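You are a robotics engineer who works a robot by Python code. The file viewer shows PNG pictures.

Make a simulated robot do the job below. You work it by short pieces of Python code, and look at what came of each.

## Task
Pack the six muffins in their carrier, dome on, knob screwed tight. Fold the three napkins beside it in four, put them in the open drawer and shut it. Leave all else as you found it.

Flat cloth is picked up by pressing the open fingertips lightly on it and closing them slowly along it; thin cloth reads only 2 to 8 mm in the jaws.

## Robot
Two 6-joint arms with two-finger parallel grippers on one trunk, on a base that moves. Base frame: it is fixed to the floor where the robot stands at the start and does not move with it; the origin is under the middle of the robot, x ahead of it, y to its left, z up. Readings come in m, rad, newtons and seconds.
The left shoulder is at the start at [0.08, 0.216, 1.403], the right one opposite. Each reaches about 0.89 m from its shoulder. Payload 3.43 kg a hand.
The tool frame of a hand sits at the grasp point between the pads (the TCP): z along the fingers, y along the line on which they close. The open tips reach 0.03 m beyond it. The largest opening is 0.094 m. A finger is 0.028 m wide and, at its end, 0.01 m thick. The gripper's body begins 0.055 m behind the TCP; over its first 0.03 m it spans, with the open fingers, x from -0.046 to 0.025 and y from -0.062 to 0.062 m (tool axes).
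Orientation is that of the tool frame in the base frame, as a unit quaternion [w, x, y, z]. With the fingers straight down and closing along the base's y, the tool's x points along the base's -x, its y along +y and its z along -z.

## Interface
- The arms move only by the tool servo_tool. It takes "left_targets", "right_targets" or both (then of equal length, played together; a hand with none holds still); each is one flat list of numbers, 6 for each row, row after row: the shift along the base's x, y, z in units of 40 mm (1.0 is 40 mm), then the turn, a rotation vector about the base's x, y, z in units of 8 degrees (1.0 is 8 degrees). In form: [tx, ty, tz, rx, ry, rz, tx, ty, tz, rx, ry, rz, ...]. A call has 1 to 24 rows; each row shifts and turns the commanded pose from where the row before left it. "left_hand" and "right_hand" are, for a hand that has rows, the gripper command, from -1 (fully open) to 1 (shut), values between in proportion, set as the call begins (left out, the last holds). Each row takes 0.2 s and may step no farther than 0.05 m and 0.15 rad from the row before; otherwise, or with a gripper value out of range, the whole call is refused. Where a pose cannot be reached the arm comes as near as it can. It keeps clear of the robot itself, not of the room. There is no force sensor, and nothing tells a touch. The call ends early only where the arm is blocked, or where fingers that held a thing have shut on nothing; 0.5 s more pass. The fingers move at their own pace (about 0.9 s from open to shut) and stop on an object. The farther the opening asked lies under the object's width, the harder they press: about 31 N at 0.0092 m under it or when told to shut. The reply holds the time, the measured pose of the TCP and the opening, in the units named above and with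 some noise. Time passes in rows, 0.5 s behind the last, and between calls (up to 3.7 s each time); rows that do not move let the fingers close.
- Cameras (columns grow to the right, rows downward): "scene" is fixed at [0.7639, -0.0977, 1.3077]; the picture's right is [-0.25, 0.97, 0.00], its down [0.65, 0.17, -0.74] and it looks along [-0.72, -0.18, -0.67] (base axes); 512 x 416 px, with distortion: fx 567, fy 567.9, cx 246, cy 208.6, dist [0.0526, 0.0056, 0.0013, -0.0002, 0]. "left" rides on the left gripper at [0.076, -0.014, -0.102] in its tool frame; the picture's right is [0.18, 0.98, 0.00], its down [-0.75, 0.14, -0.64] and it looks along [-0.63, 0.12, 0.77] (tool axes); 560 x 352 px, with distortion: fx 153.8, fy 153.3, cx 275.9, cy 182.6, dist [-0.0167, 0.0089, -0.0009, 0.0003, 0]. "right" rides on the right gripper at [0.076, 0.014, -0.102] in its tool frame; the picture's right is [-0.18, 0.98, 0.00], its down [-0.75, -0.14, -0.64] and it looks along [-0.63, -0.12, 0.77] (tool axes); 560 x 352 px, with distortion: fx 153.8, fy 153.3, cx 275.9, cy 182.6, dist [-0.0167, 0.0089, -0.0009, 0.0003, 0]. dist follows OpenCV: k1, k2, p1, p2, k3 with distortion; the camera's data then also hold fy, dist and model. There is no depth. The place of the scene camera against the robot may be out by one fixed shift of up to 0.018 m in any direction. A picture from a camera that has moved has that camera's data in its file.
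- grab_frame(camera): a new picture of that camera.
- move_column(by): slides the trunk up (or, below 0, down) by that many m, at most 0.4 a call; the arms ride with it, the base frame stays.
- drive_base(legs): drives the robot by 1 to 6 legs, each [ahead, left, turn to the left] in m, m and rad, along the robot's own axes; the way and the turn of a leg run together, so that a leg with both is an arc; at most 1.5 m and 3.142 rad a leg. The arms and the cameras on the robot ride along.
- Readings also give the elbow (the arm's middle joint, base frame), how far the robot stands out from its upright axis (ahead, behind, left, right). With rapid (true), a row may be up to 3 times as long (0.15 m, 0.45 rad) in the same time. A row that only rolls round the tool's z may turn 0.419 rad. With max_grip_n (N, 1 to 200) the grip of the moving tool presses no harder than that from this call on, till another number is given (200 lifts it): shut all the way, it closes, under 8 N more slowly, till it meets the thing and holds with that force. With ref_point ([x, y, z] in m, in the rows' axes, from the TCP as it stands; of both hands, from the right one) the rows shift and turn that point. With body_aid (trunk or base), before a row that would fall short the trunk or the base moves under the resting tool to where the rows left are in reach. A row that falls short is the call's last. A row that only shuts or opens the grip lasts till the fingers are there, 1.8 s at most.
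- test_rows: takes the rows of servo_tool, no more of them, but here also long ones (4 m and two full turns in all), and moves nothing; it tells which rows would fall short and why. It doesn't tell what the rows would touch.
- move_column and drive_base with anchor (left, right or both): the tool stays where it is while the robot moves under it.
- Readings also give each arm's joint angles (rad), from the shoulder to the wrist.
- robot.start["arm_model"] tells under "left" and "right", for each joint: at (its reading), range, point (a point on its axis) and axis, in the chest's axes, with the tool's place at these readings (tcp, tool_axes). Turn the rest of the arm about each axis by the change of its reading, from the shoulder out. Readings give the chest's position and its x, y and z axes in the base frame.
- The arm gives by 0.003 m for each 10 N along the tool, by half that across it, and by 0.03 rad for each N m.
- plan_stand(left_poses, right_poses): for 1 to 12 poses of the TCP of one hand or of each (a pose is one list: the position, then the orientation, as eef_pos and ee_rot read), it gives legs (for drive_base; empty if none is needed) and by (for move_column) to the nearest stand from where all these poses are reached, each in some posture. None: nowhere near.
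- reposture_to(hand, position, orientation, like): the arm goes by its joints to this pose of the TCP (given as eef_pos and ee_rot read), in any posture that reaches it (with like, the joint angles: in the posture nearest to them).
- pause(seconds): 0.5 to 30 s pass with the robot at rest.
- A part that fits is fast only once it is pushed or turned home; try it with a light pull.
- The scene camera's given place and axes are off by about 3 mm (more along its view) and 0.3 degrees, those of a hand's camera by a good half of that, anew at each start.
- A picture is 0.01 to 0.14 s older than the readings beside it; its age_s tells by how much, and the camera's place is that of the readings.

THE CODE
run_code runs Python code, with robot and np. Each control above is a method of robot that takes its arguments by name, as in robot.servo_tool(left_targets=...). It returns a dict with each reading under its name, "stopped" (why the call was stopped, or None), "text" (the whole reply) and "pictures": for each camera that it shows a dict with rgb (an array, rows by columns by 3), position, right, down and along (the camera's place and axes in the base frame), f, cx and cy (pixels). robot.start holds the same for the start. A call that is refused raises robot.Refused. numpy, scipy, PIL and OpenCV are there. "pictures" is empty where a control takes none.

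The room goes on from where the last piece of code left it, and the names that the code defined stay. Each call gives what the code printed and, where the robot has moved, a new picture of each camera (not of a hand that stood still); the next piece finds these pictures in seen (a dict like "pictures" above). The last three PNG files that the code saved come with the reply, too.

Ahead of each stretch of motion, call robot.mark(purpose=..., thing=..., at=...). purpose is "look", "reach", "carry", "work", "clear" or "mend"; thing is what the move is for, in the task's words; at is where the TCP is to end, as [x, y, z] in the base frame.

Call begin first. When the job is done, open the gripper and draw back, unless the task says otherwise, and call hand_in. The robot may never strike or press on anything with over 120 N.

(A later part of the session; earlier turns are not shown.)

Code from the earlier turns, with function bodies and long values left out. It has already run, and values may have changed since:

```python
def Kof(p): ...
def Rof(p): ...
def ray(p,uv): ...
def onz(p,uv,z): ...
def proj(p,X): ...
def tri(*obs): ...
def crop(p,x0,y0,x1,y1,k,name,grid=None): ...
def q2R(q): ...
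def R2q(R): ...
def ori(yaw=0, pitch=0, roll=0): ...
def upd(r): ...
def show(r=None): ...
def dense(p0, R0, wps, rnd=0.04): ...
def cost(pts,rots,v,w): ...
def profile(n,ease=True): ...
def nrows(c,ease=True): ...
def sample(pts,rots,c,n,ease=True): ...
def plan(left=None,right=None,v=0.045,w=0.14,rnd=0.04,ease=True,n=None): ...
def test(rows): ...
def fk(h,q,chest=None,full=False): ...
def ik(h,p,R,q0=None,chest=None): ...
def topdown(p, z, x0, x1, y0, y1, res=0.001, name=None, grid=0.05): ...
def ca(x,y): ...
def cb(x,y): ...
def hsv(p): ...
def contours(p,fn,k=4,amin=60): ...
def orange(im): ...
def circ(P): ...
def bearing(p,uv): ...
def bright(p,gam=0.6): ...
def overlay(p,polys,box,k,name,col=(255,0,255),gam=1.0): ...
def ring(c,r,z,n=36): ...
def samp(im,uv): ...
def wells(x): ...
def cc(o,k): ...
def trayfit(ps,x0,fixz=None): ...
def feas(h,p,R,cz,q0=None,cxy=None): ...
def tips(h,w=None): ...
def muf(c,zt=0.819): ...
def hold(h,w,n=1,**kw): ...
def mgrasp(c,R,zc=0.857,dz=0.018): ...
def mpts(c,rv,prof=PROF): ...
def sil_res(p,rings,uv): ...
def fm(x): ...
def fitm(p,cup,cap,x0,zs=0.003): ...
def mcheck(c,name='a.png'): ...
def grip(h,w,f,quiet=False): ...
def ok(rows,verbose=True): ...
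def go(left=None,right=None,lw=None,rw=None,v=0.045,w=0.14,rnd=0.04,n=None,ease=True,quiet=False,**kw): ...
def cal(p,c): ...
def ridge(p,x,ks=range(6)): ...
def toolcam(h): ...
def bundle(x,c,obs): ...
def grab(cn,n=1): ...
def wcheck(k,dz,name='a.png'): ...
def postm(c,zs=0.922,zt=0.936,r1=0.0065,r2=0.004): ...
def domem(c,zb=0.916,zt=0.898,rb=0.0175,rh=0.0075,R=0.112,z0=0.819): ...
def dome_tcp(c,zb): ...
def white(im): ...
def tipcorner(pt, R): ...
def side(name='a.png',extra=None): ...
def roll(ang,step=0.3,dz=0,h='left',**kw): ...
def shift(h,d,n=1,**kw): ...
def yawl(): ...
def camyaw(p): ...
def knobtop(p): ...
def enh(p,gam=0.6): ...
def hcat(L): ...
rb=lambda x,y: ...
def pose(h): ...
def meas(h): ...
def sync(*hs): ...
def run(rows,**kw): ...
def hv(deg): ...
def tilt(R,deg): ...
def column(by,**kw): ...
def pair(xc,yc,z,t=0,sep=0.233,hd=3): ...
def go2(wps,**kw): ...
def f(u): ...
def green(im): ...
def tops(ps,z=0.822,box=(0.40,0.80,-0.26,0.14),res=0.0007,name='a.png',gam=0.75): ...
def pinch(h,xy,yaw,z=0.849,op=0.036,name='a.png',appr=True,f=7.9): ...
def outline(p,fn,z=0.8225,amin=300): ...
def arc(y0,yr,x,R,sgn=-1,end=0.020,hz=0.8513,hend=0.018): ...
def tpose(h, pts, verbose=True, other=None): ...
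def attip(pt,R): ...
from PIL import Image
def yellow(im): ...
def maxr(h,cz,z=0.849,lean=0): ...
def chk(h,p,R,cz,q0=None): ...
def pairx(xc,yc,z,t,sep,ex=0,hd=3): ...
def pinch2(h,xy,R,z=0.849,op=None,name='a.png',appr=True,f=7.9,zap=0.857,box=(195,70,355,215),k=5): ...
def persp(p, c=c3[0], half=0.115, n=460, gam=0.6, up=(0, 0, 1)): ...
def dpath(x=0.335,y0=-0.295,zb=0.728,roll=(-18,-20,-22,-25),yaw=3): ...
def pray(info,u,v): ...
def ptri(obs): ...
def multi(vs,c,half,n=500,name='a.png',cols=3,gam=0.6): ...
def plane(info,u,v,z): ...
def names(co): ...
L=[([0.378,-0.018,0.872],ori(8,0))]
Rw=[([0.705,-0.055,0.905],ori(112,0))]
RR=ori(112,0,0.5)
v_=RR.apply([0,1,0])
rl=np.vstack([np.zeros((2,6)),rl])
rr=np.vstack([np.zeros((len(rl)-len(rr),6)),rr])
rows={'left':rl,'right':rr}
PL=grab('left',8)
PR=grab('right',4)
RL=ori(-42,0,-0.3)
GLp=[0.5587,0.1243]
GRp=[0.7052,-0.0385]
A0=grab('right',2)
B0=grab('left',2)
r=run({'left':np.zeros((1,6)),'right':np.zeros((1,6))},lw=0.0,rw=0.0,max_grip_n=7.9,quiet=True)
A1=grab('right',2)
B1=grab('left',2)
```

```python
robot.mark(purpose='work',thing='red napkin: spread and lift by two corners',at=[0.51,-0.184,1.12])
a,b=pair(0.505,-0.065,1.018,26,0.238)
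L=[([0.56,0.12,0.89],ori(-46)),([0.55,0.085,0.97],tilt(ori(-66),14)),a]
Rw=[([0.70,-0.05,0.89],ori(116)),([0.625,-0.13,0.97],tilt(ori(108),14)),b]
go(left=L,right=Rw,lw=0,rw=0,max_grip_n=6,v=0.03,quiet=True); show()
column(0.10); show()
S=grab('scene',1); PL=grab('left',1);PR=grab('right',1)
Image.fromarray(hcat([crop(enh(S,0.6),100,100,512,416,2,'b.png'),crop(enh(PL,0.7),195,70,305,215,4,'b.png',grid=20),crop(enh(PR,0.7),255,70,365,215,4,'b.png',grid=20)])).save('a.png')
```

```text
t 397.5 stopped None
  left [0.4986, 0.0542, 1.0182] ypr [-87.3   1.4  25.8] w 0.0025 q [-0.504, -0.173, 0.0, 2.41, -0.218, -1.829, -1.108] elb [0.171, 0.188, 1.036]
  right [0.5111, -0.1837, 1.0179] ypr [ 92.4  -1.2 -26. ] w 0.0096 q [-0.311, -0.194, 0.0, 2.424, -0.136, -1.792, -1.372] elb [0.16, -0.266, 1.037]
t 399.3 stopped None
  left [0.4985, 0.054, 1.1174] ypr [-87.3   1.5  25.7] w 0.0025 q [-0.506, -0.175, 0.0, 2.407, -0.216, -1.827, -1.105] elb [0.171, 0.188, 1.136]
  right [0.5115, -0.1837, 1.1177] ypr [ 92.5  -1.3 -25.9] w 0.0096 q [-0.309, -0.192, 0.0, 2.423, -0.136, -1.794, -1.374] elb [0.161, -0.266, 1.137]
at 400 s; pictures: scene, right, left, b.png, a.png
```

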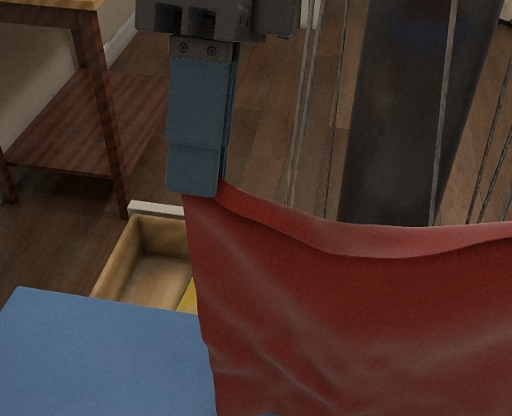

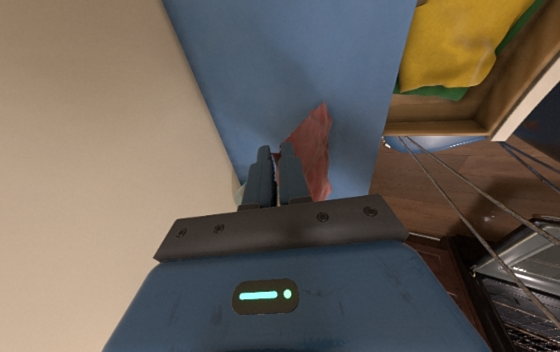

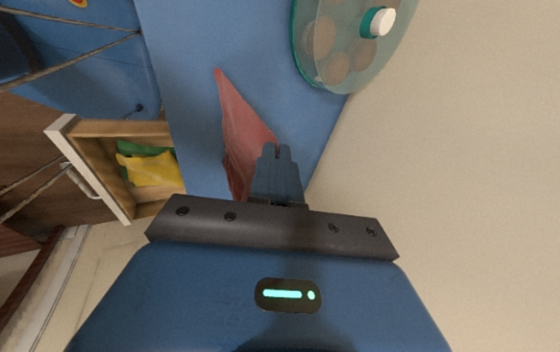

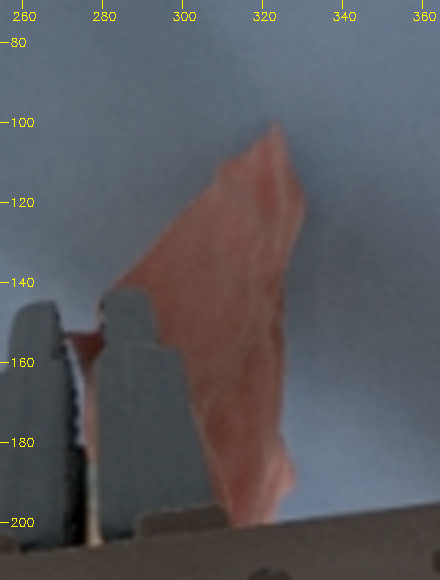

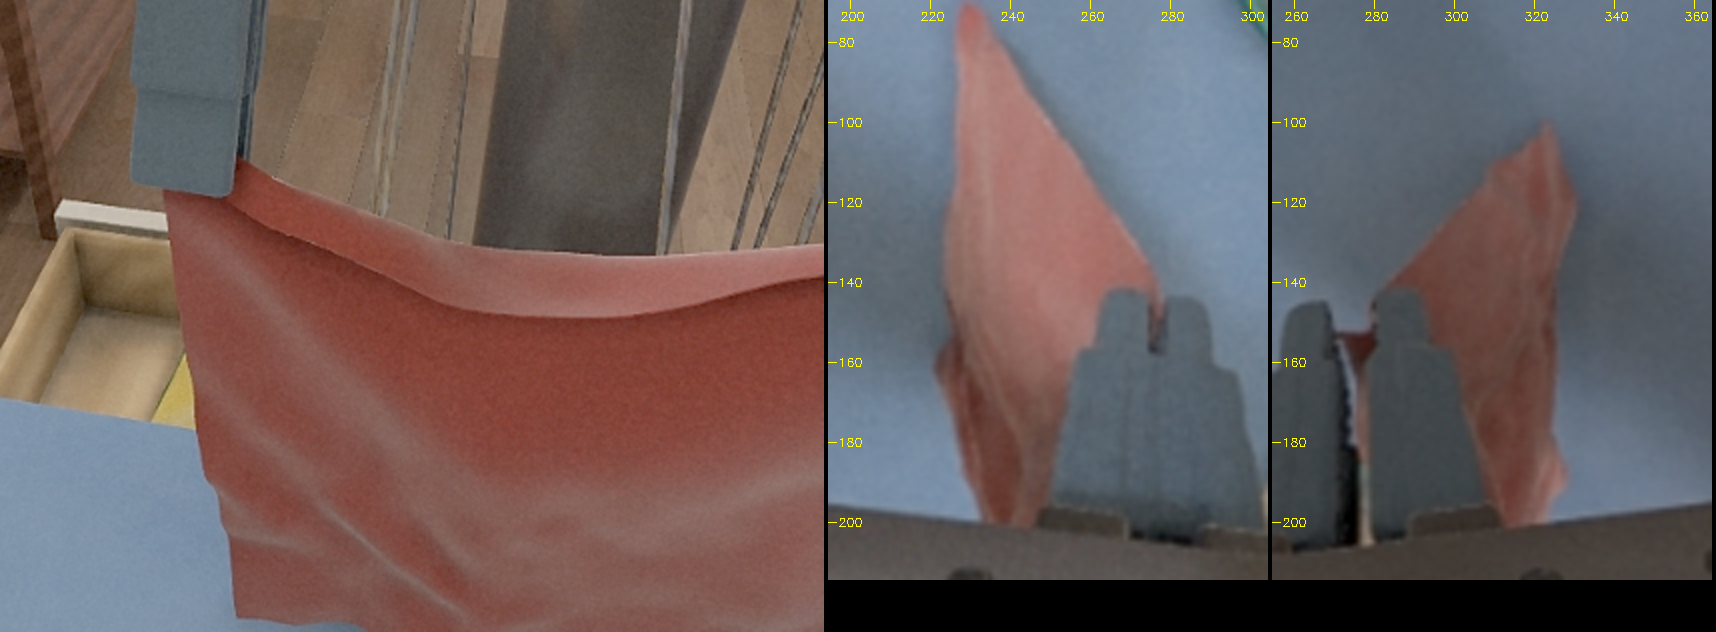

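```python
robot.mark(purpose='work',thing='red napkin: lay it out flat',at=[0.50,-0.188,0.955])
go2([pair(0.705,-0.066,1.112,14,0.245)],n=9,v=0.03,quiet=True); show()
fr=[]
for i in range(3):
    fr.append(hcat([crop(enh(grab('left',1),0.7),205,50,335,215,3,'b.png'),crop(enh(grab('right',1),0.6),225,50,355,215,3,'b.png')]))
Image.fromarray(hcat(fr[:2])).save('a.png')
```

```text
t 403.4 stopped None
  left [0.6993, 0.0567, 1.1117] ypr [-87.    0.8  13.9] w 0.0025 q [-0.25, 0.408, 0.0, 1.695, -0.063, -1.866, -1.288] elb [0.366, 0.131, 1.182]
  right [0.7121, -0.1879, 1.1118] ypr [ 92.8  -0.7 -13.9] w 0.0096 q [-0.148, 0.421, 0.0, 1.676, -0.038, -1.855, -1.492] elb [0.372, -0.23, 1.184]
at 406 s; pictures: scene, right, left, b.png, a.png
```

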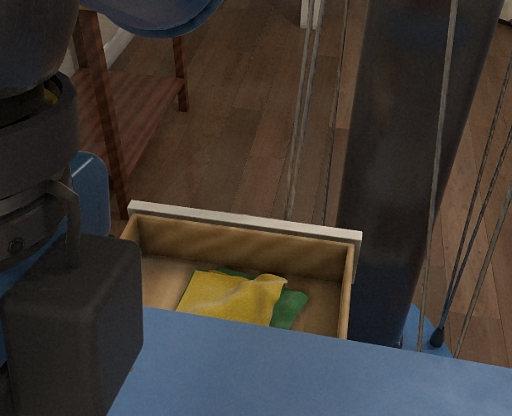

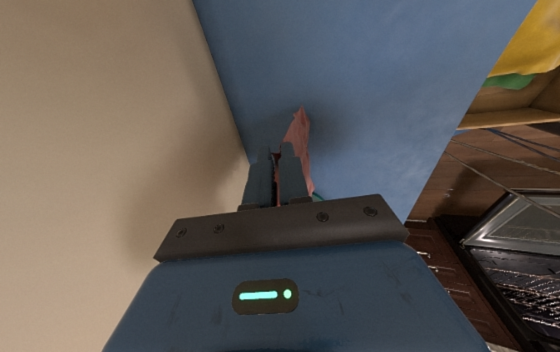

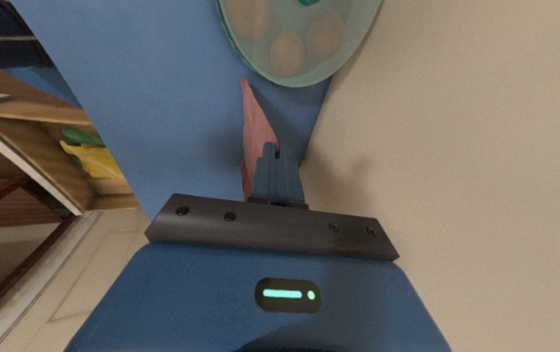

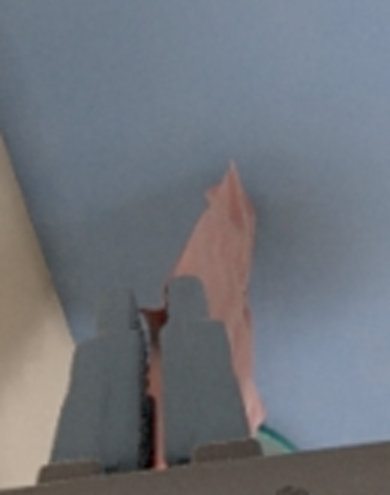

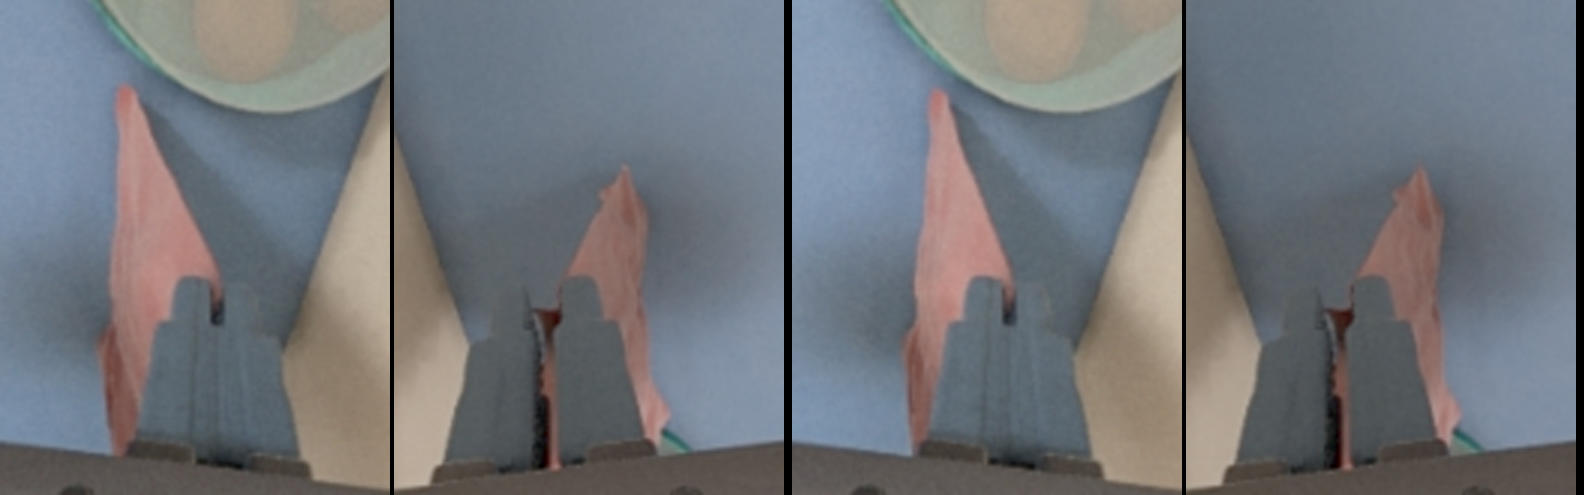

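```python
PL=grab('left',1);PR=grab('right',1)
print(np.round(onz(PL,np.array([[246,79]]),0.845),3),np.round(onz(PR,np.array([[302,105]]),0.845),3))
go2([pair(0.675,-0.068,1.08,12,0.245),pair(0.575,-0.07,0.995,7,0.245),pair(0.495,-0.07,0.955,3,0.245)],v=0.03,quiet=True); show()
PR=grab('right',4);PL=grab('left',4)
tops([PL,PR],z=0.822,box=(0.42,0.80,-0.28,0.14),res=0.0006,name='a.png',gam=0.6)
Image.fromarray(hcat([crop(enh(PL,0.7),240,80,420,215,5,'b.png',grid=20),crop(enh(PR,0.6),140,80,320,215,5,'b.png',grid=20)])).save('b.png')
```

```text
[0.699 0.082 0.845] [ 0.724 -0.175  0.845]
t 408.5 stopped None
  left [0.4884, 0.0525, 0.9546] ypr [-86.8   0.1   2.6] w 0.0025 q [-0.403, -0.126, 0.0, 1.888, -0.017, -1.721, -1.11] elb [0.186, 0.179, 1.135]
  right [0.5014, -0.1921, 0.9546] ypr [92.8 -0.2 -3. ] w 0.0093 q [-0.215, -0.14, 0.0, 1.902, -0.01, -1.71, -1.412] elb [0.179, -0.259, 1.136]
at 409 s; pictures: scene, right, left, a.png, b.png
```

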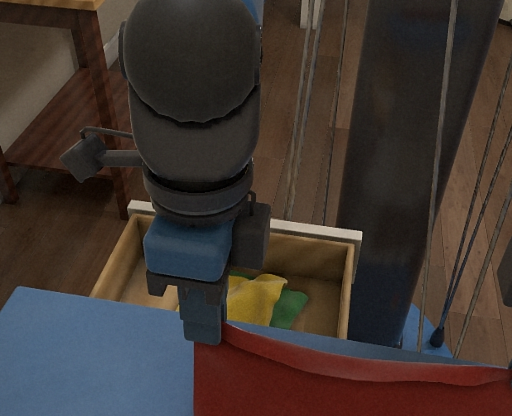

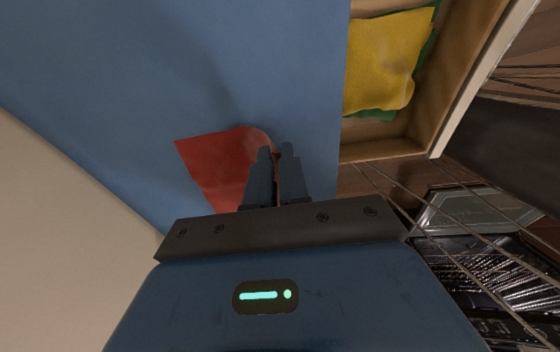

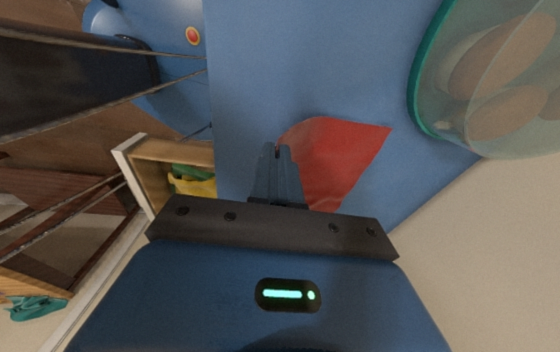

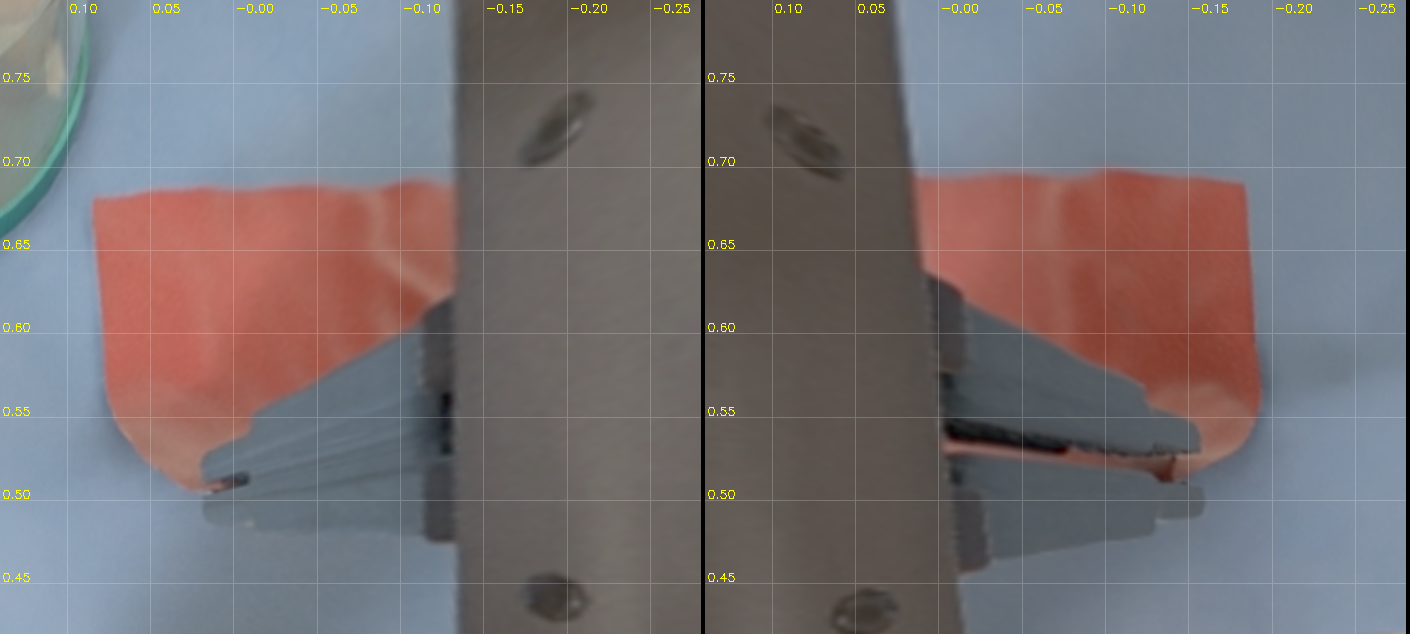

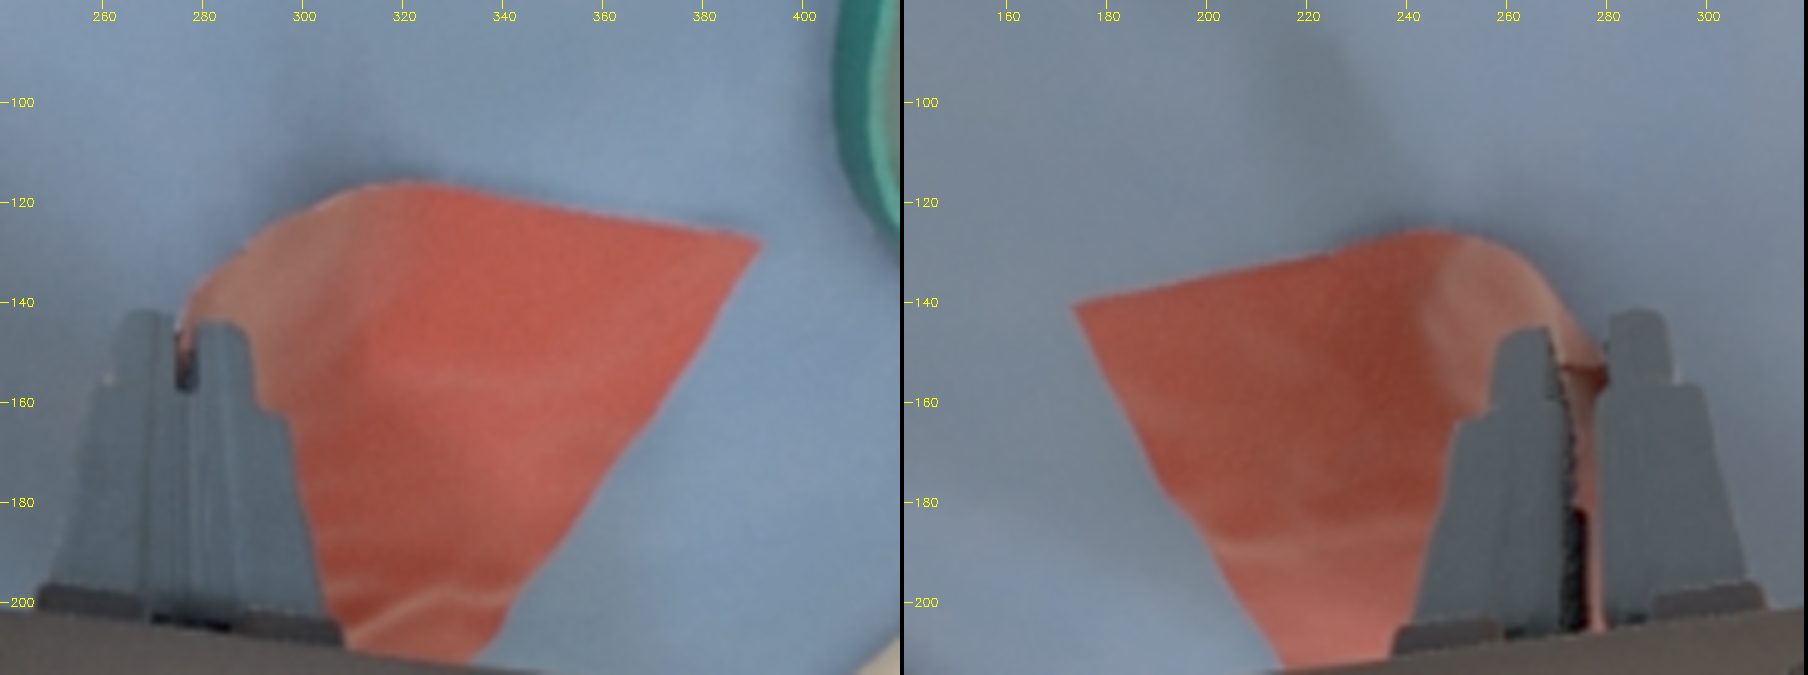

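```python
robot.mark(purpose='work',thing='red napkin: first fold',at=[0.655,-0.177,0.861])
yc=-0.0525
go2([pair(0.553,-0.059,0.948,1,0.249,2.5),pair(0.603,-0.055,0.921,0,0.249,2.5),pair(0.633,yc,0.884,0,0.249,2.5),pair(0.645,yc,0.863,0,0.249,2.5)],v=0.025,rnd=0.025,quiet=True); show()
PR=grab('right',4);PL=grab('left',4)
Image.fromarray(hcat([topdown(enh(PL,0.65),0.823,0.51,0.73,-0.04,0.12,0.0003,grid=0.02),topdown(enh(PR,0.55),0.823,0.51,0.73,-0.22,-0.06,0.0003,grid=0.02)])).save('a.png')
```

```text
t 410.9 stopped None
  left [0.6393, 0.0723, 0.8626] ypr [-87.2   0.2   0.1] w 0.0025 q [-0.222, 0.33, 0.0, 1.035, 0.002, -1.363, -1.295] elb [0.343, 0.141, 1.169]
  right [0.6508, -0.1772, 0.863] ypr [92.3 -0.2  0. ] w 0.0093 q [-0.176, 0.363, 0.0, 0.988, -0.003, -1.349, -1.44] elb [0.353, -0.228, 1.174]
at 411 s; pictures: scene, right, left, a.png
```

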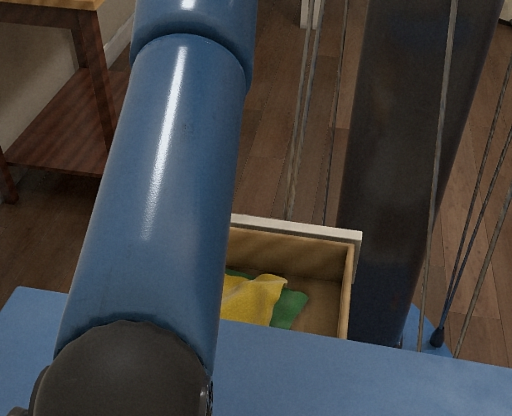

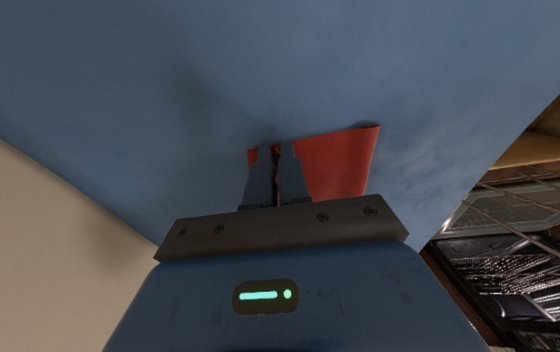

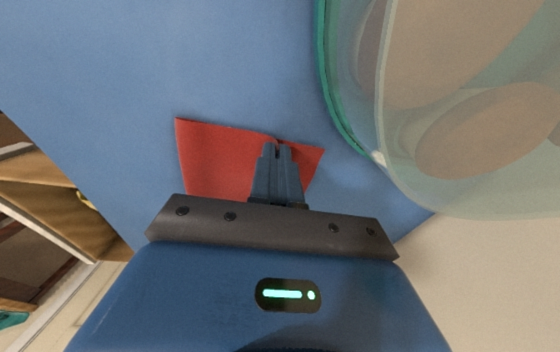

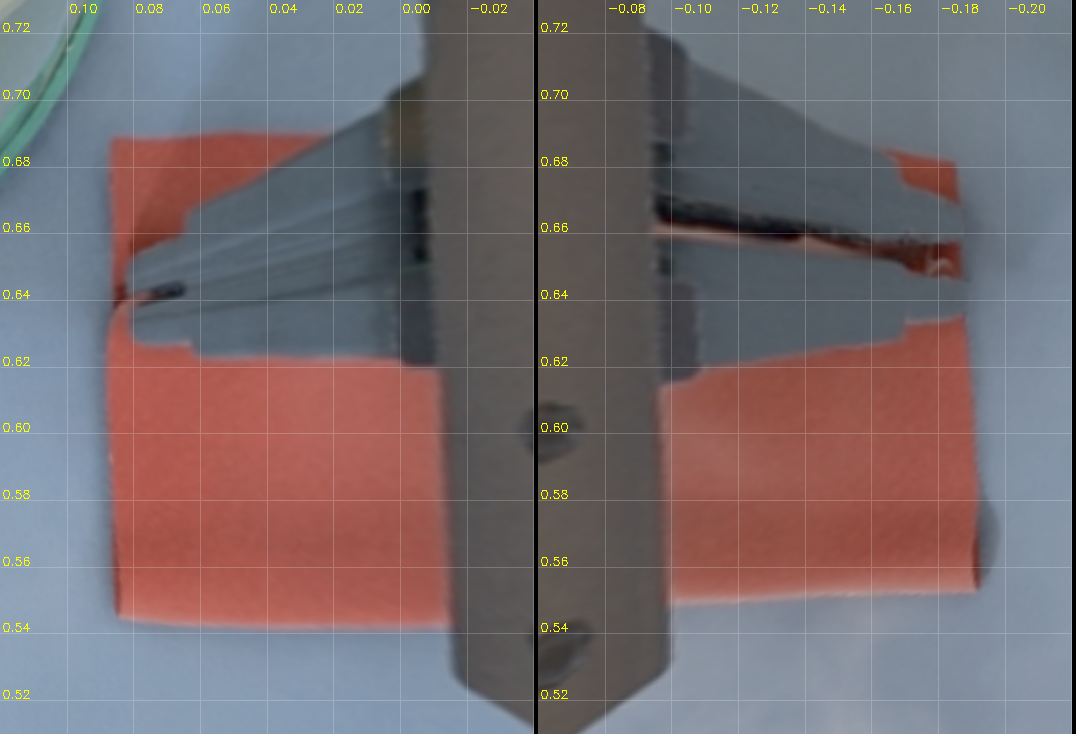

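```python
go(left=[([0.657,0.0728,0.862],ori(-90))],right=[([0.6495,-0.177,0.862],ori(90))],v=0.012,quiet=True)
PR=grab('right',2);PL=grab('left',2)
robot.mark(purpose='clear',thing='red napkin: let go of the first fold',at=[0.69,-0.177,0.895])
rl=np.zeros((8,6)); rl[2:,:3]=np.array([[0.011,0,0],[0.012,0,0],[0.011,0,0],[0.004,0,0.003],[0,0,0.013],[0,0,0.018]])/0.04
rr=rl.copy(); rr[2:6,0]*=1.1
r=run({'left':rl,'right':rr},lw=0.02,rw=0.024,max_grip_n=200,quiet=True); show()
PR2=grab('right',4);PL2=grab('left',4)
Image.fromarray(np.vstack([hcat([topdown(enh(a_,0.65),0.823,0.51,0.73,-0.06,0.12,0.0004,grid=0.02),topdown(enh(b_,0.55),0.823,0.51,0.73,-0.22,-0.04,0.0004,grid=0.02)]) for a_,b_ in ((PL,PR),(PL2,PR2))])).save('a.png')
```

```text
right off command by [ 0.0012 -0.0001 -0.0005]
right off command by [ 0.0007 -0.0001 -0.0011]
t 414.5 stopped None
  left [0.6954, 0.0728, 0.8956] ypr [-90.    0.2   0. ] w 0.0205 q [-0.195, 0.501, 0.0, 0.873, 0.003, -1.374, -1.37] elb [0.397, 0.134, 1.2]
  right [0.692, -0.1771, 0.8949] ypr [90.1 -0.2  0. ] w 0.0245 q [-0.162, 0.48, 0.0, 0.908, -0.003, -1.386, -1.415] elb [0.39, -0.224, 1.195]
at 415 s; pictures: scene, right, left, a.png
```

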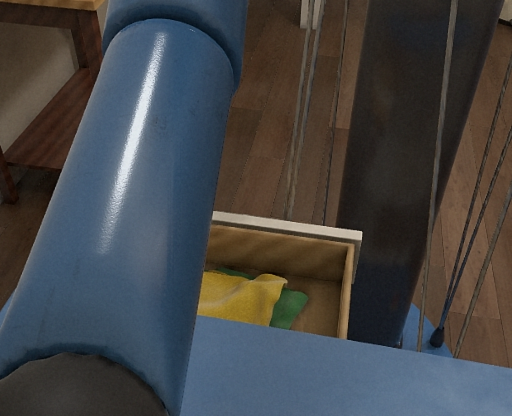

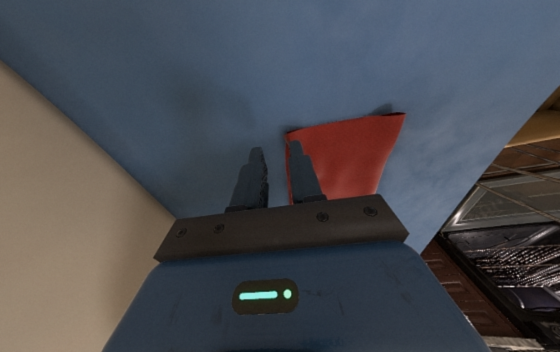

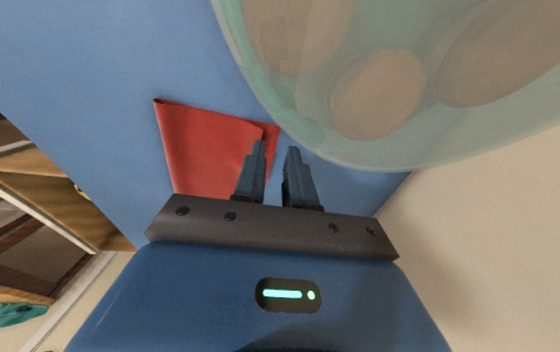

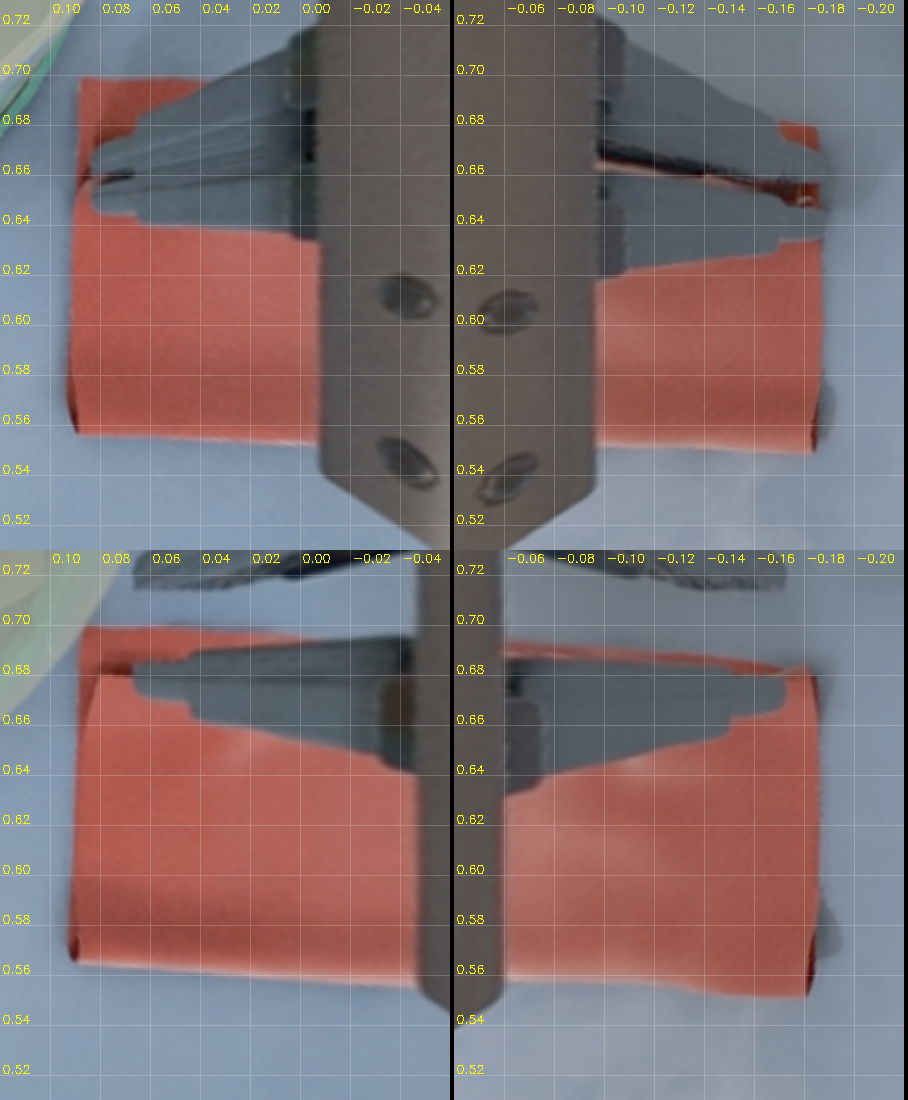

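```python
robot.mark(purpose='reach',thing='red napkin, right end of the strip',at=[0.618,-0.1725,0.849])
RR=ori(-3,0,0.5); print(RR.apply([0,1,0]))
L=[([0.64,0.085,0.96],ori(-75,3)),([0.47,0.25,1.02],ori(-25,10))]
Rw=[([0.655,-0.175,0.90],ori(50)),([0.618,-0.1725,0.88],RR)]
go(left=L,right=Rw,lw=0.06,rw=0.035,v=0.045,rnd=0.03,quiet=True); show()
PR=grab('right',8)
Image.fromarray(topdown(enh(PR,0.55),0.824,0.52,0.73,-0.22,0.12,0.0003,grid=0.02)).save('a.png')
```

```text
[0.0523 0.9986 0.0087]
t 417.5 stopped None
  left [0.47, 0.2499, 1.0194] ypr [-24.7  10.1  -0.4] w 0.0605 q [0.361, -0.236, 0.0, 2.185, 0.133, -1.827, -0.745] elb [0.148, 0.158, 1.139]
  right [0.6188, -0.1726, 0.8796] ypr [-3.  -0.   0.5] w 0.0353 q [-0.194, 0.241, 0.0, 1.22, 0.009, -1.459, 0.241] elb [0.312, -0.233, 1.156]
at 418 s; pictures: scene, right, left, a.png
```

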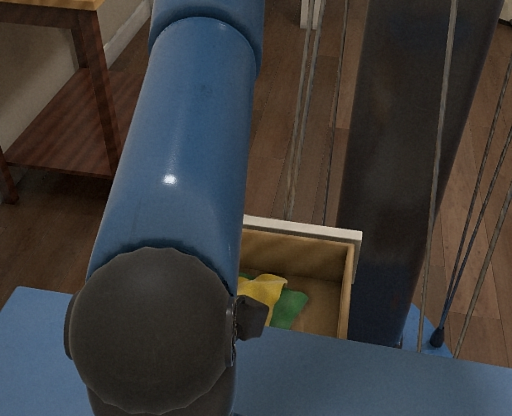

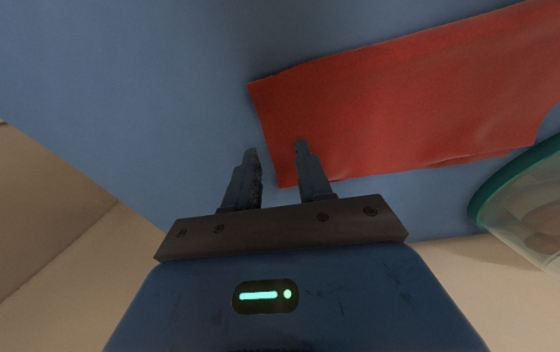

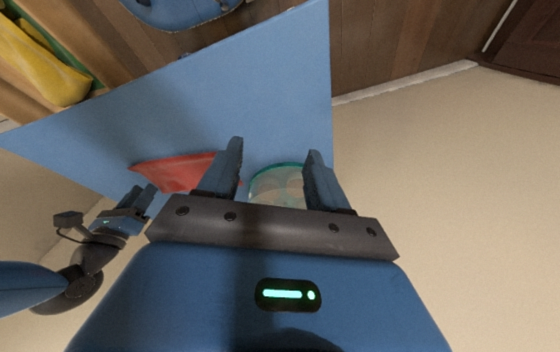

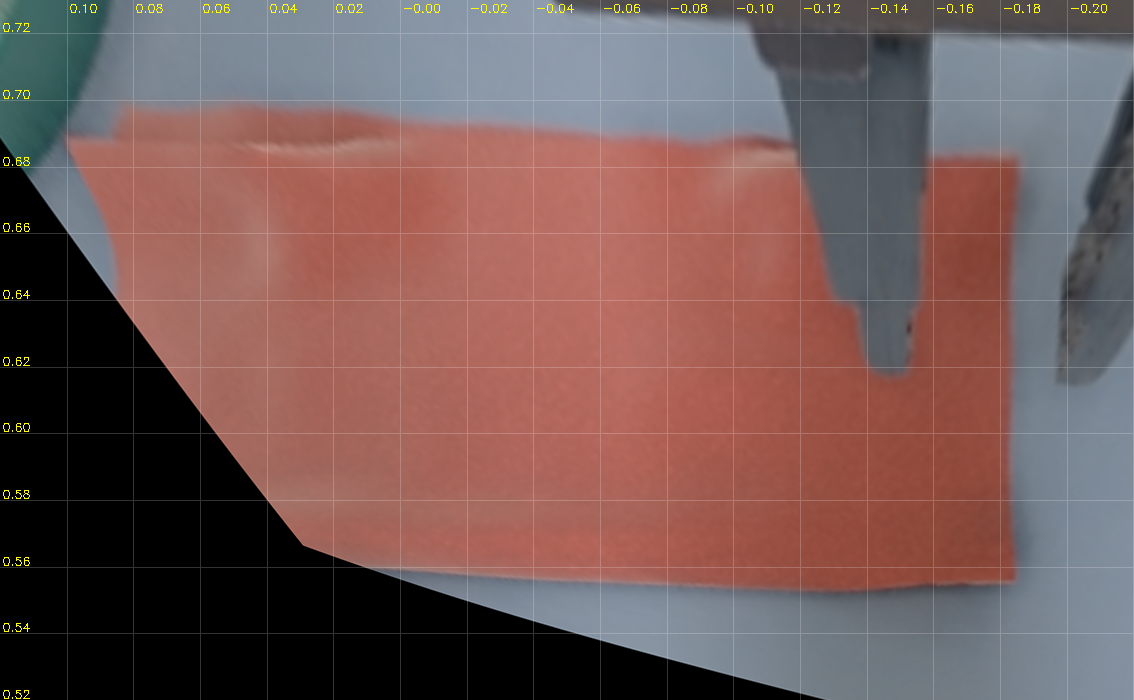

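```python
r=pinch2('right',[0.6175,-0.1715],ori(-2,0,0.5),op=0.035,box=(195,60,355,215))
```

```text
right off command by [0.0011 0.0002 0.0022]
right off command by [0.0018 0.0006 0.0023]
contact z 0.8512 width 0.0022
at 422 s; pictures: scene, right, a.png
```

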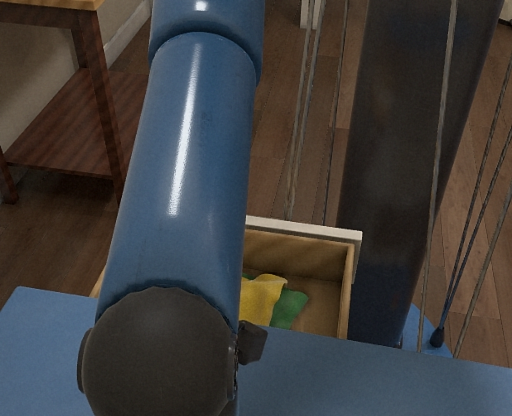

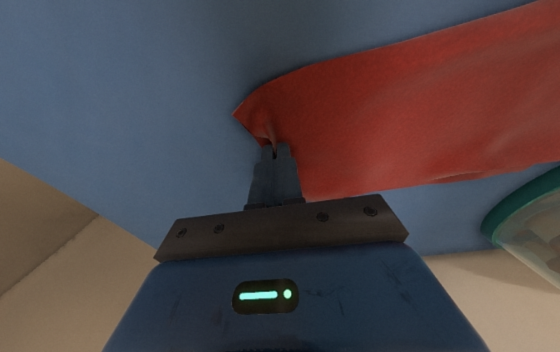

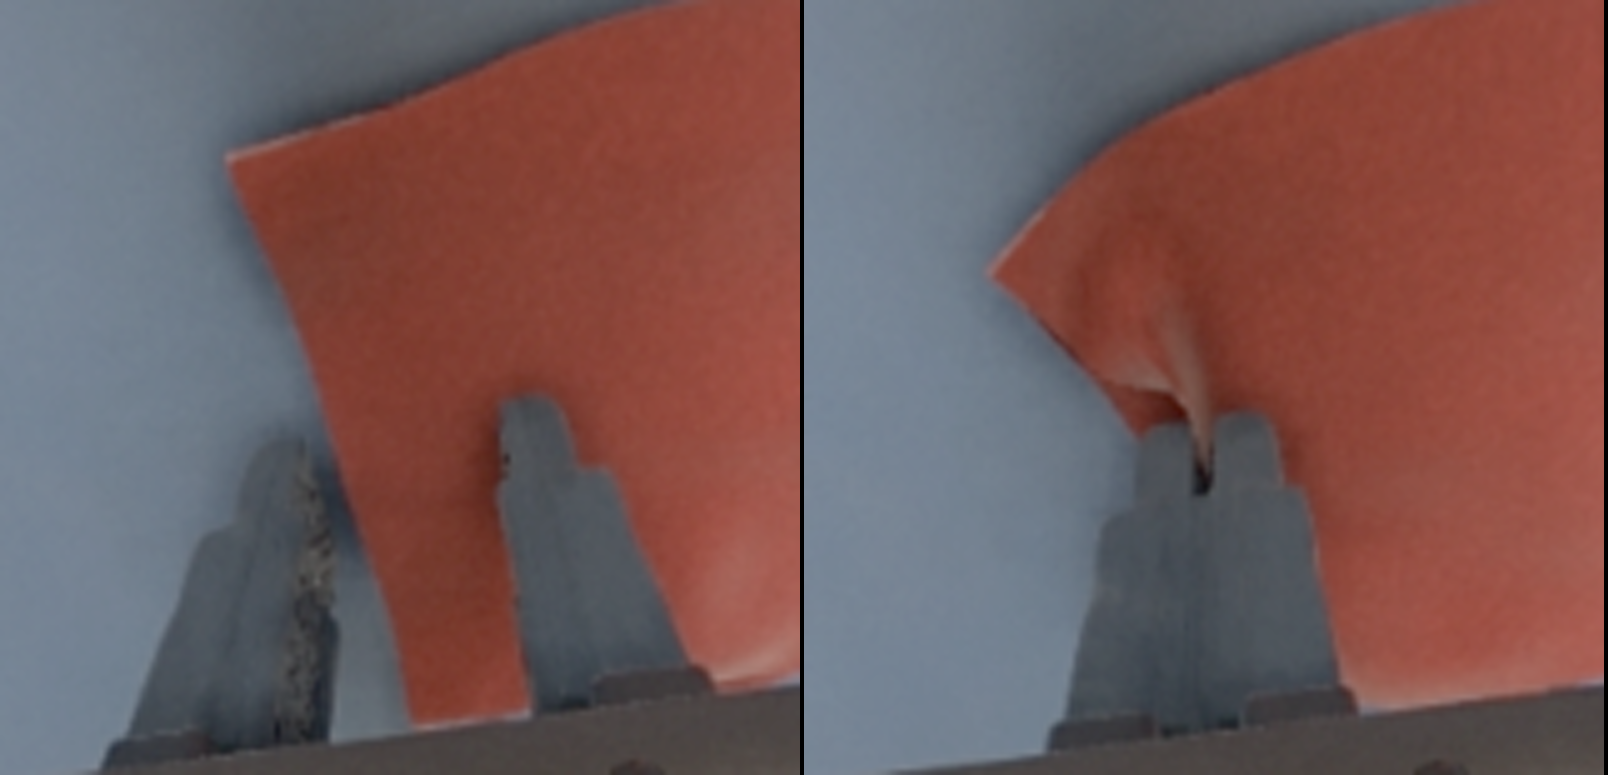

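```python
robot.mark(purpose='mend',thing='red napkin, right end: catch both layers',at=[0.6175,-0.173,0.8485])
r=hold('right',0.038,1,max_grip_n=200,quiet=True)
Q=grab('right',3)
R_=ori(-2,0,1.7)
Image.fromarray(hcat([topdown(enh(Q,0.55),0.822,0.53,0.71,-0.22,-0.10,0.00025,grid=0.02),crop(enh(Q,0.6),195,60,355,215,5,'b.png')])).save('b.png')
print(r['right_eef_pos'],r['right_width'])
```

```text
right off command by [0.0018 0.0002 0.0022]
[0.6193, -0.1713, 0.8512] 0.0381
at 423 s; pictures: scene, right, b.png
```

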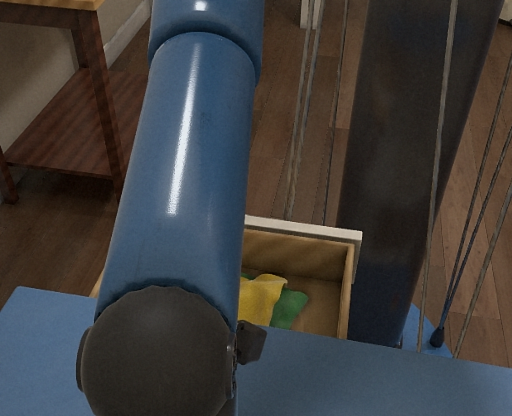

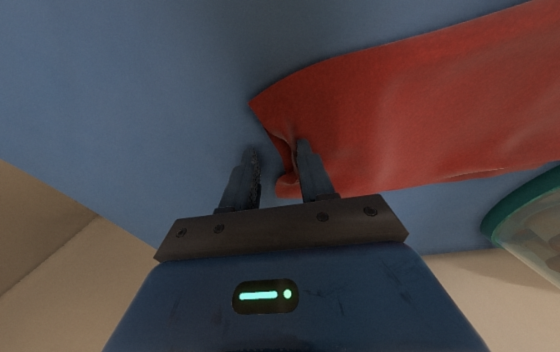

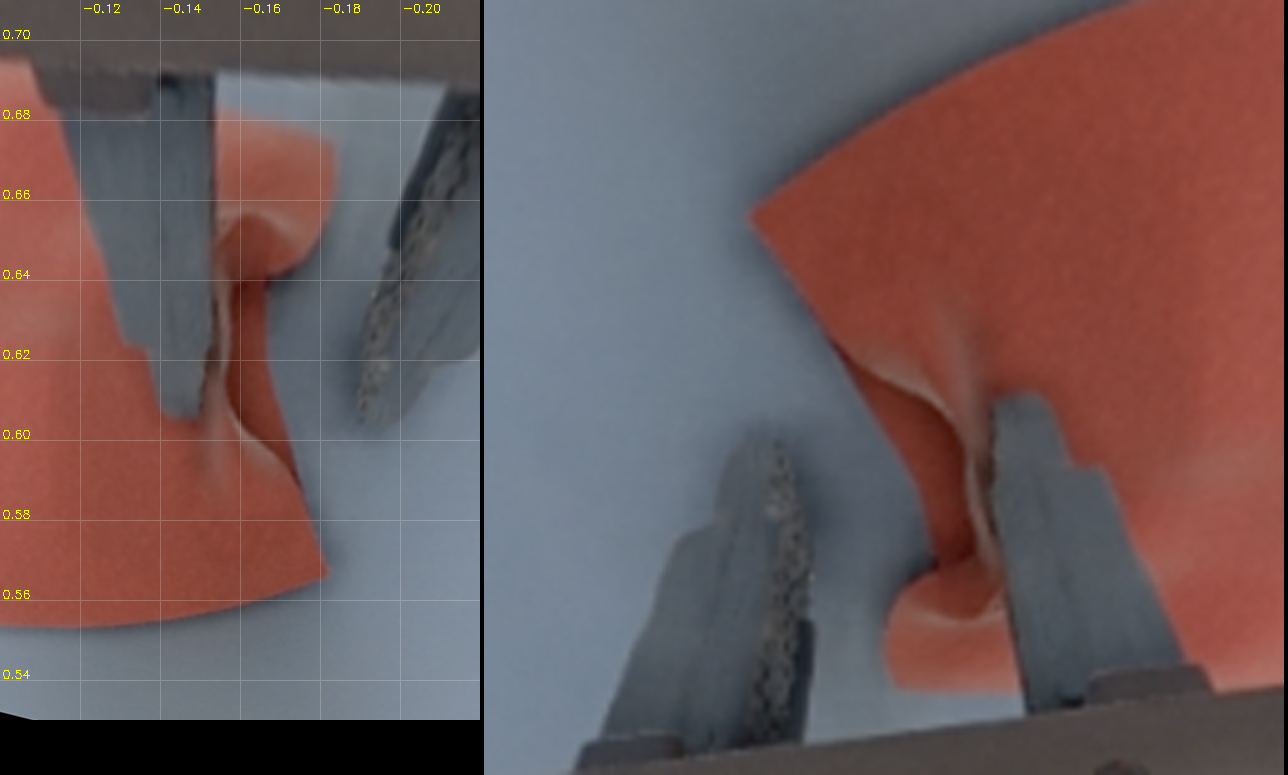

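```python
go(right=[([0.6175,-0.168,0.868],R_)],v=0.02,quiet=True)
Q=grab('right',4)
Image.fromarray(hcat([topdown(enh(Q,0.55),0.822,0.53,0.71,-0.22,-0.10,0.00025,grid=0.02),crop(enh(Q,0.6),195,60,355,215,5,'b.png')])).save('b.png')
```

```text
at 423 s; pictures: scene, right, b.png
```

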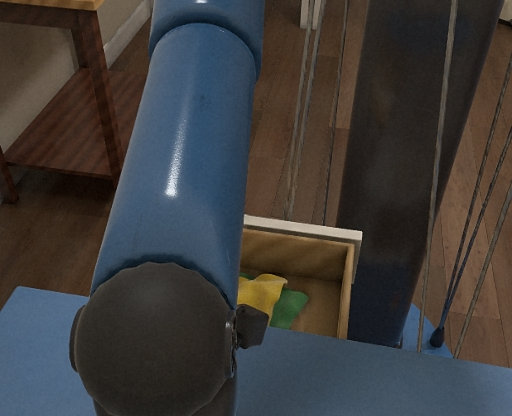

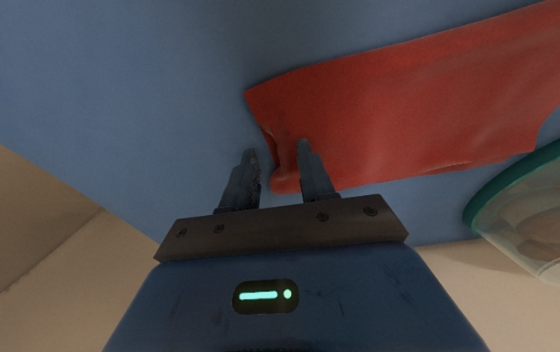

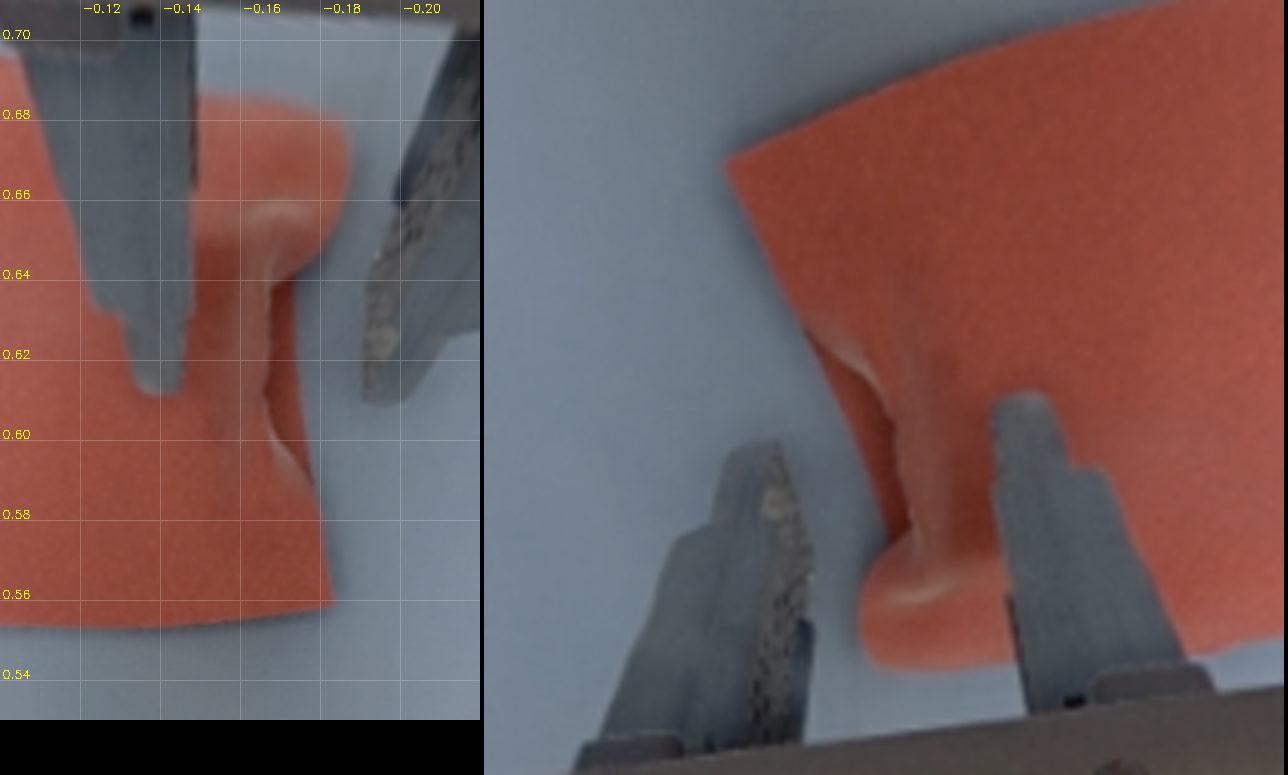

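```python
r=pinch2('right',[0.611,-0.1605],ori(-1,0,0.9),op=0.046,z=0.848,box=(195,60,355,215))
if r['right_width']>0.012:
    r=hold('right',0,1,quiet=True); print(r['right_width']); crop(enh(grab('right',2),0.6),195,60,355,215,5,'b.png')
```

```text
right off command by [0.0007 0.0002 0.0029]
right off command by [ 0.0018 -0.0001  0.0031]
contact z 0.8509 width 0.0034
at 429 s; pictures: scene, right, a.png
```

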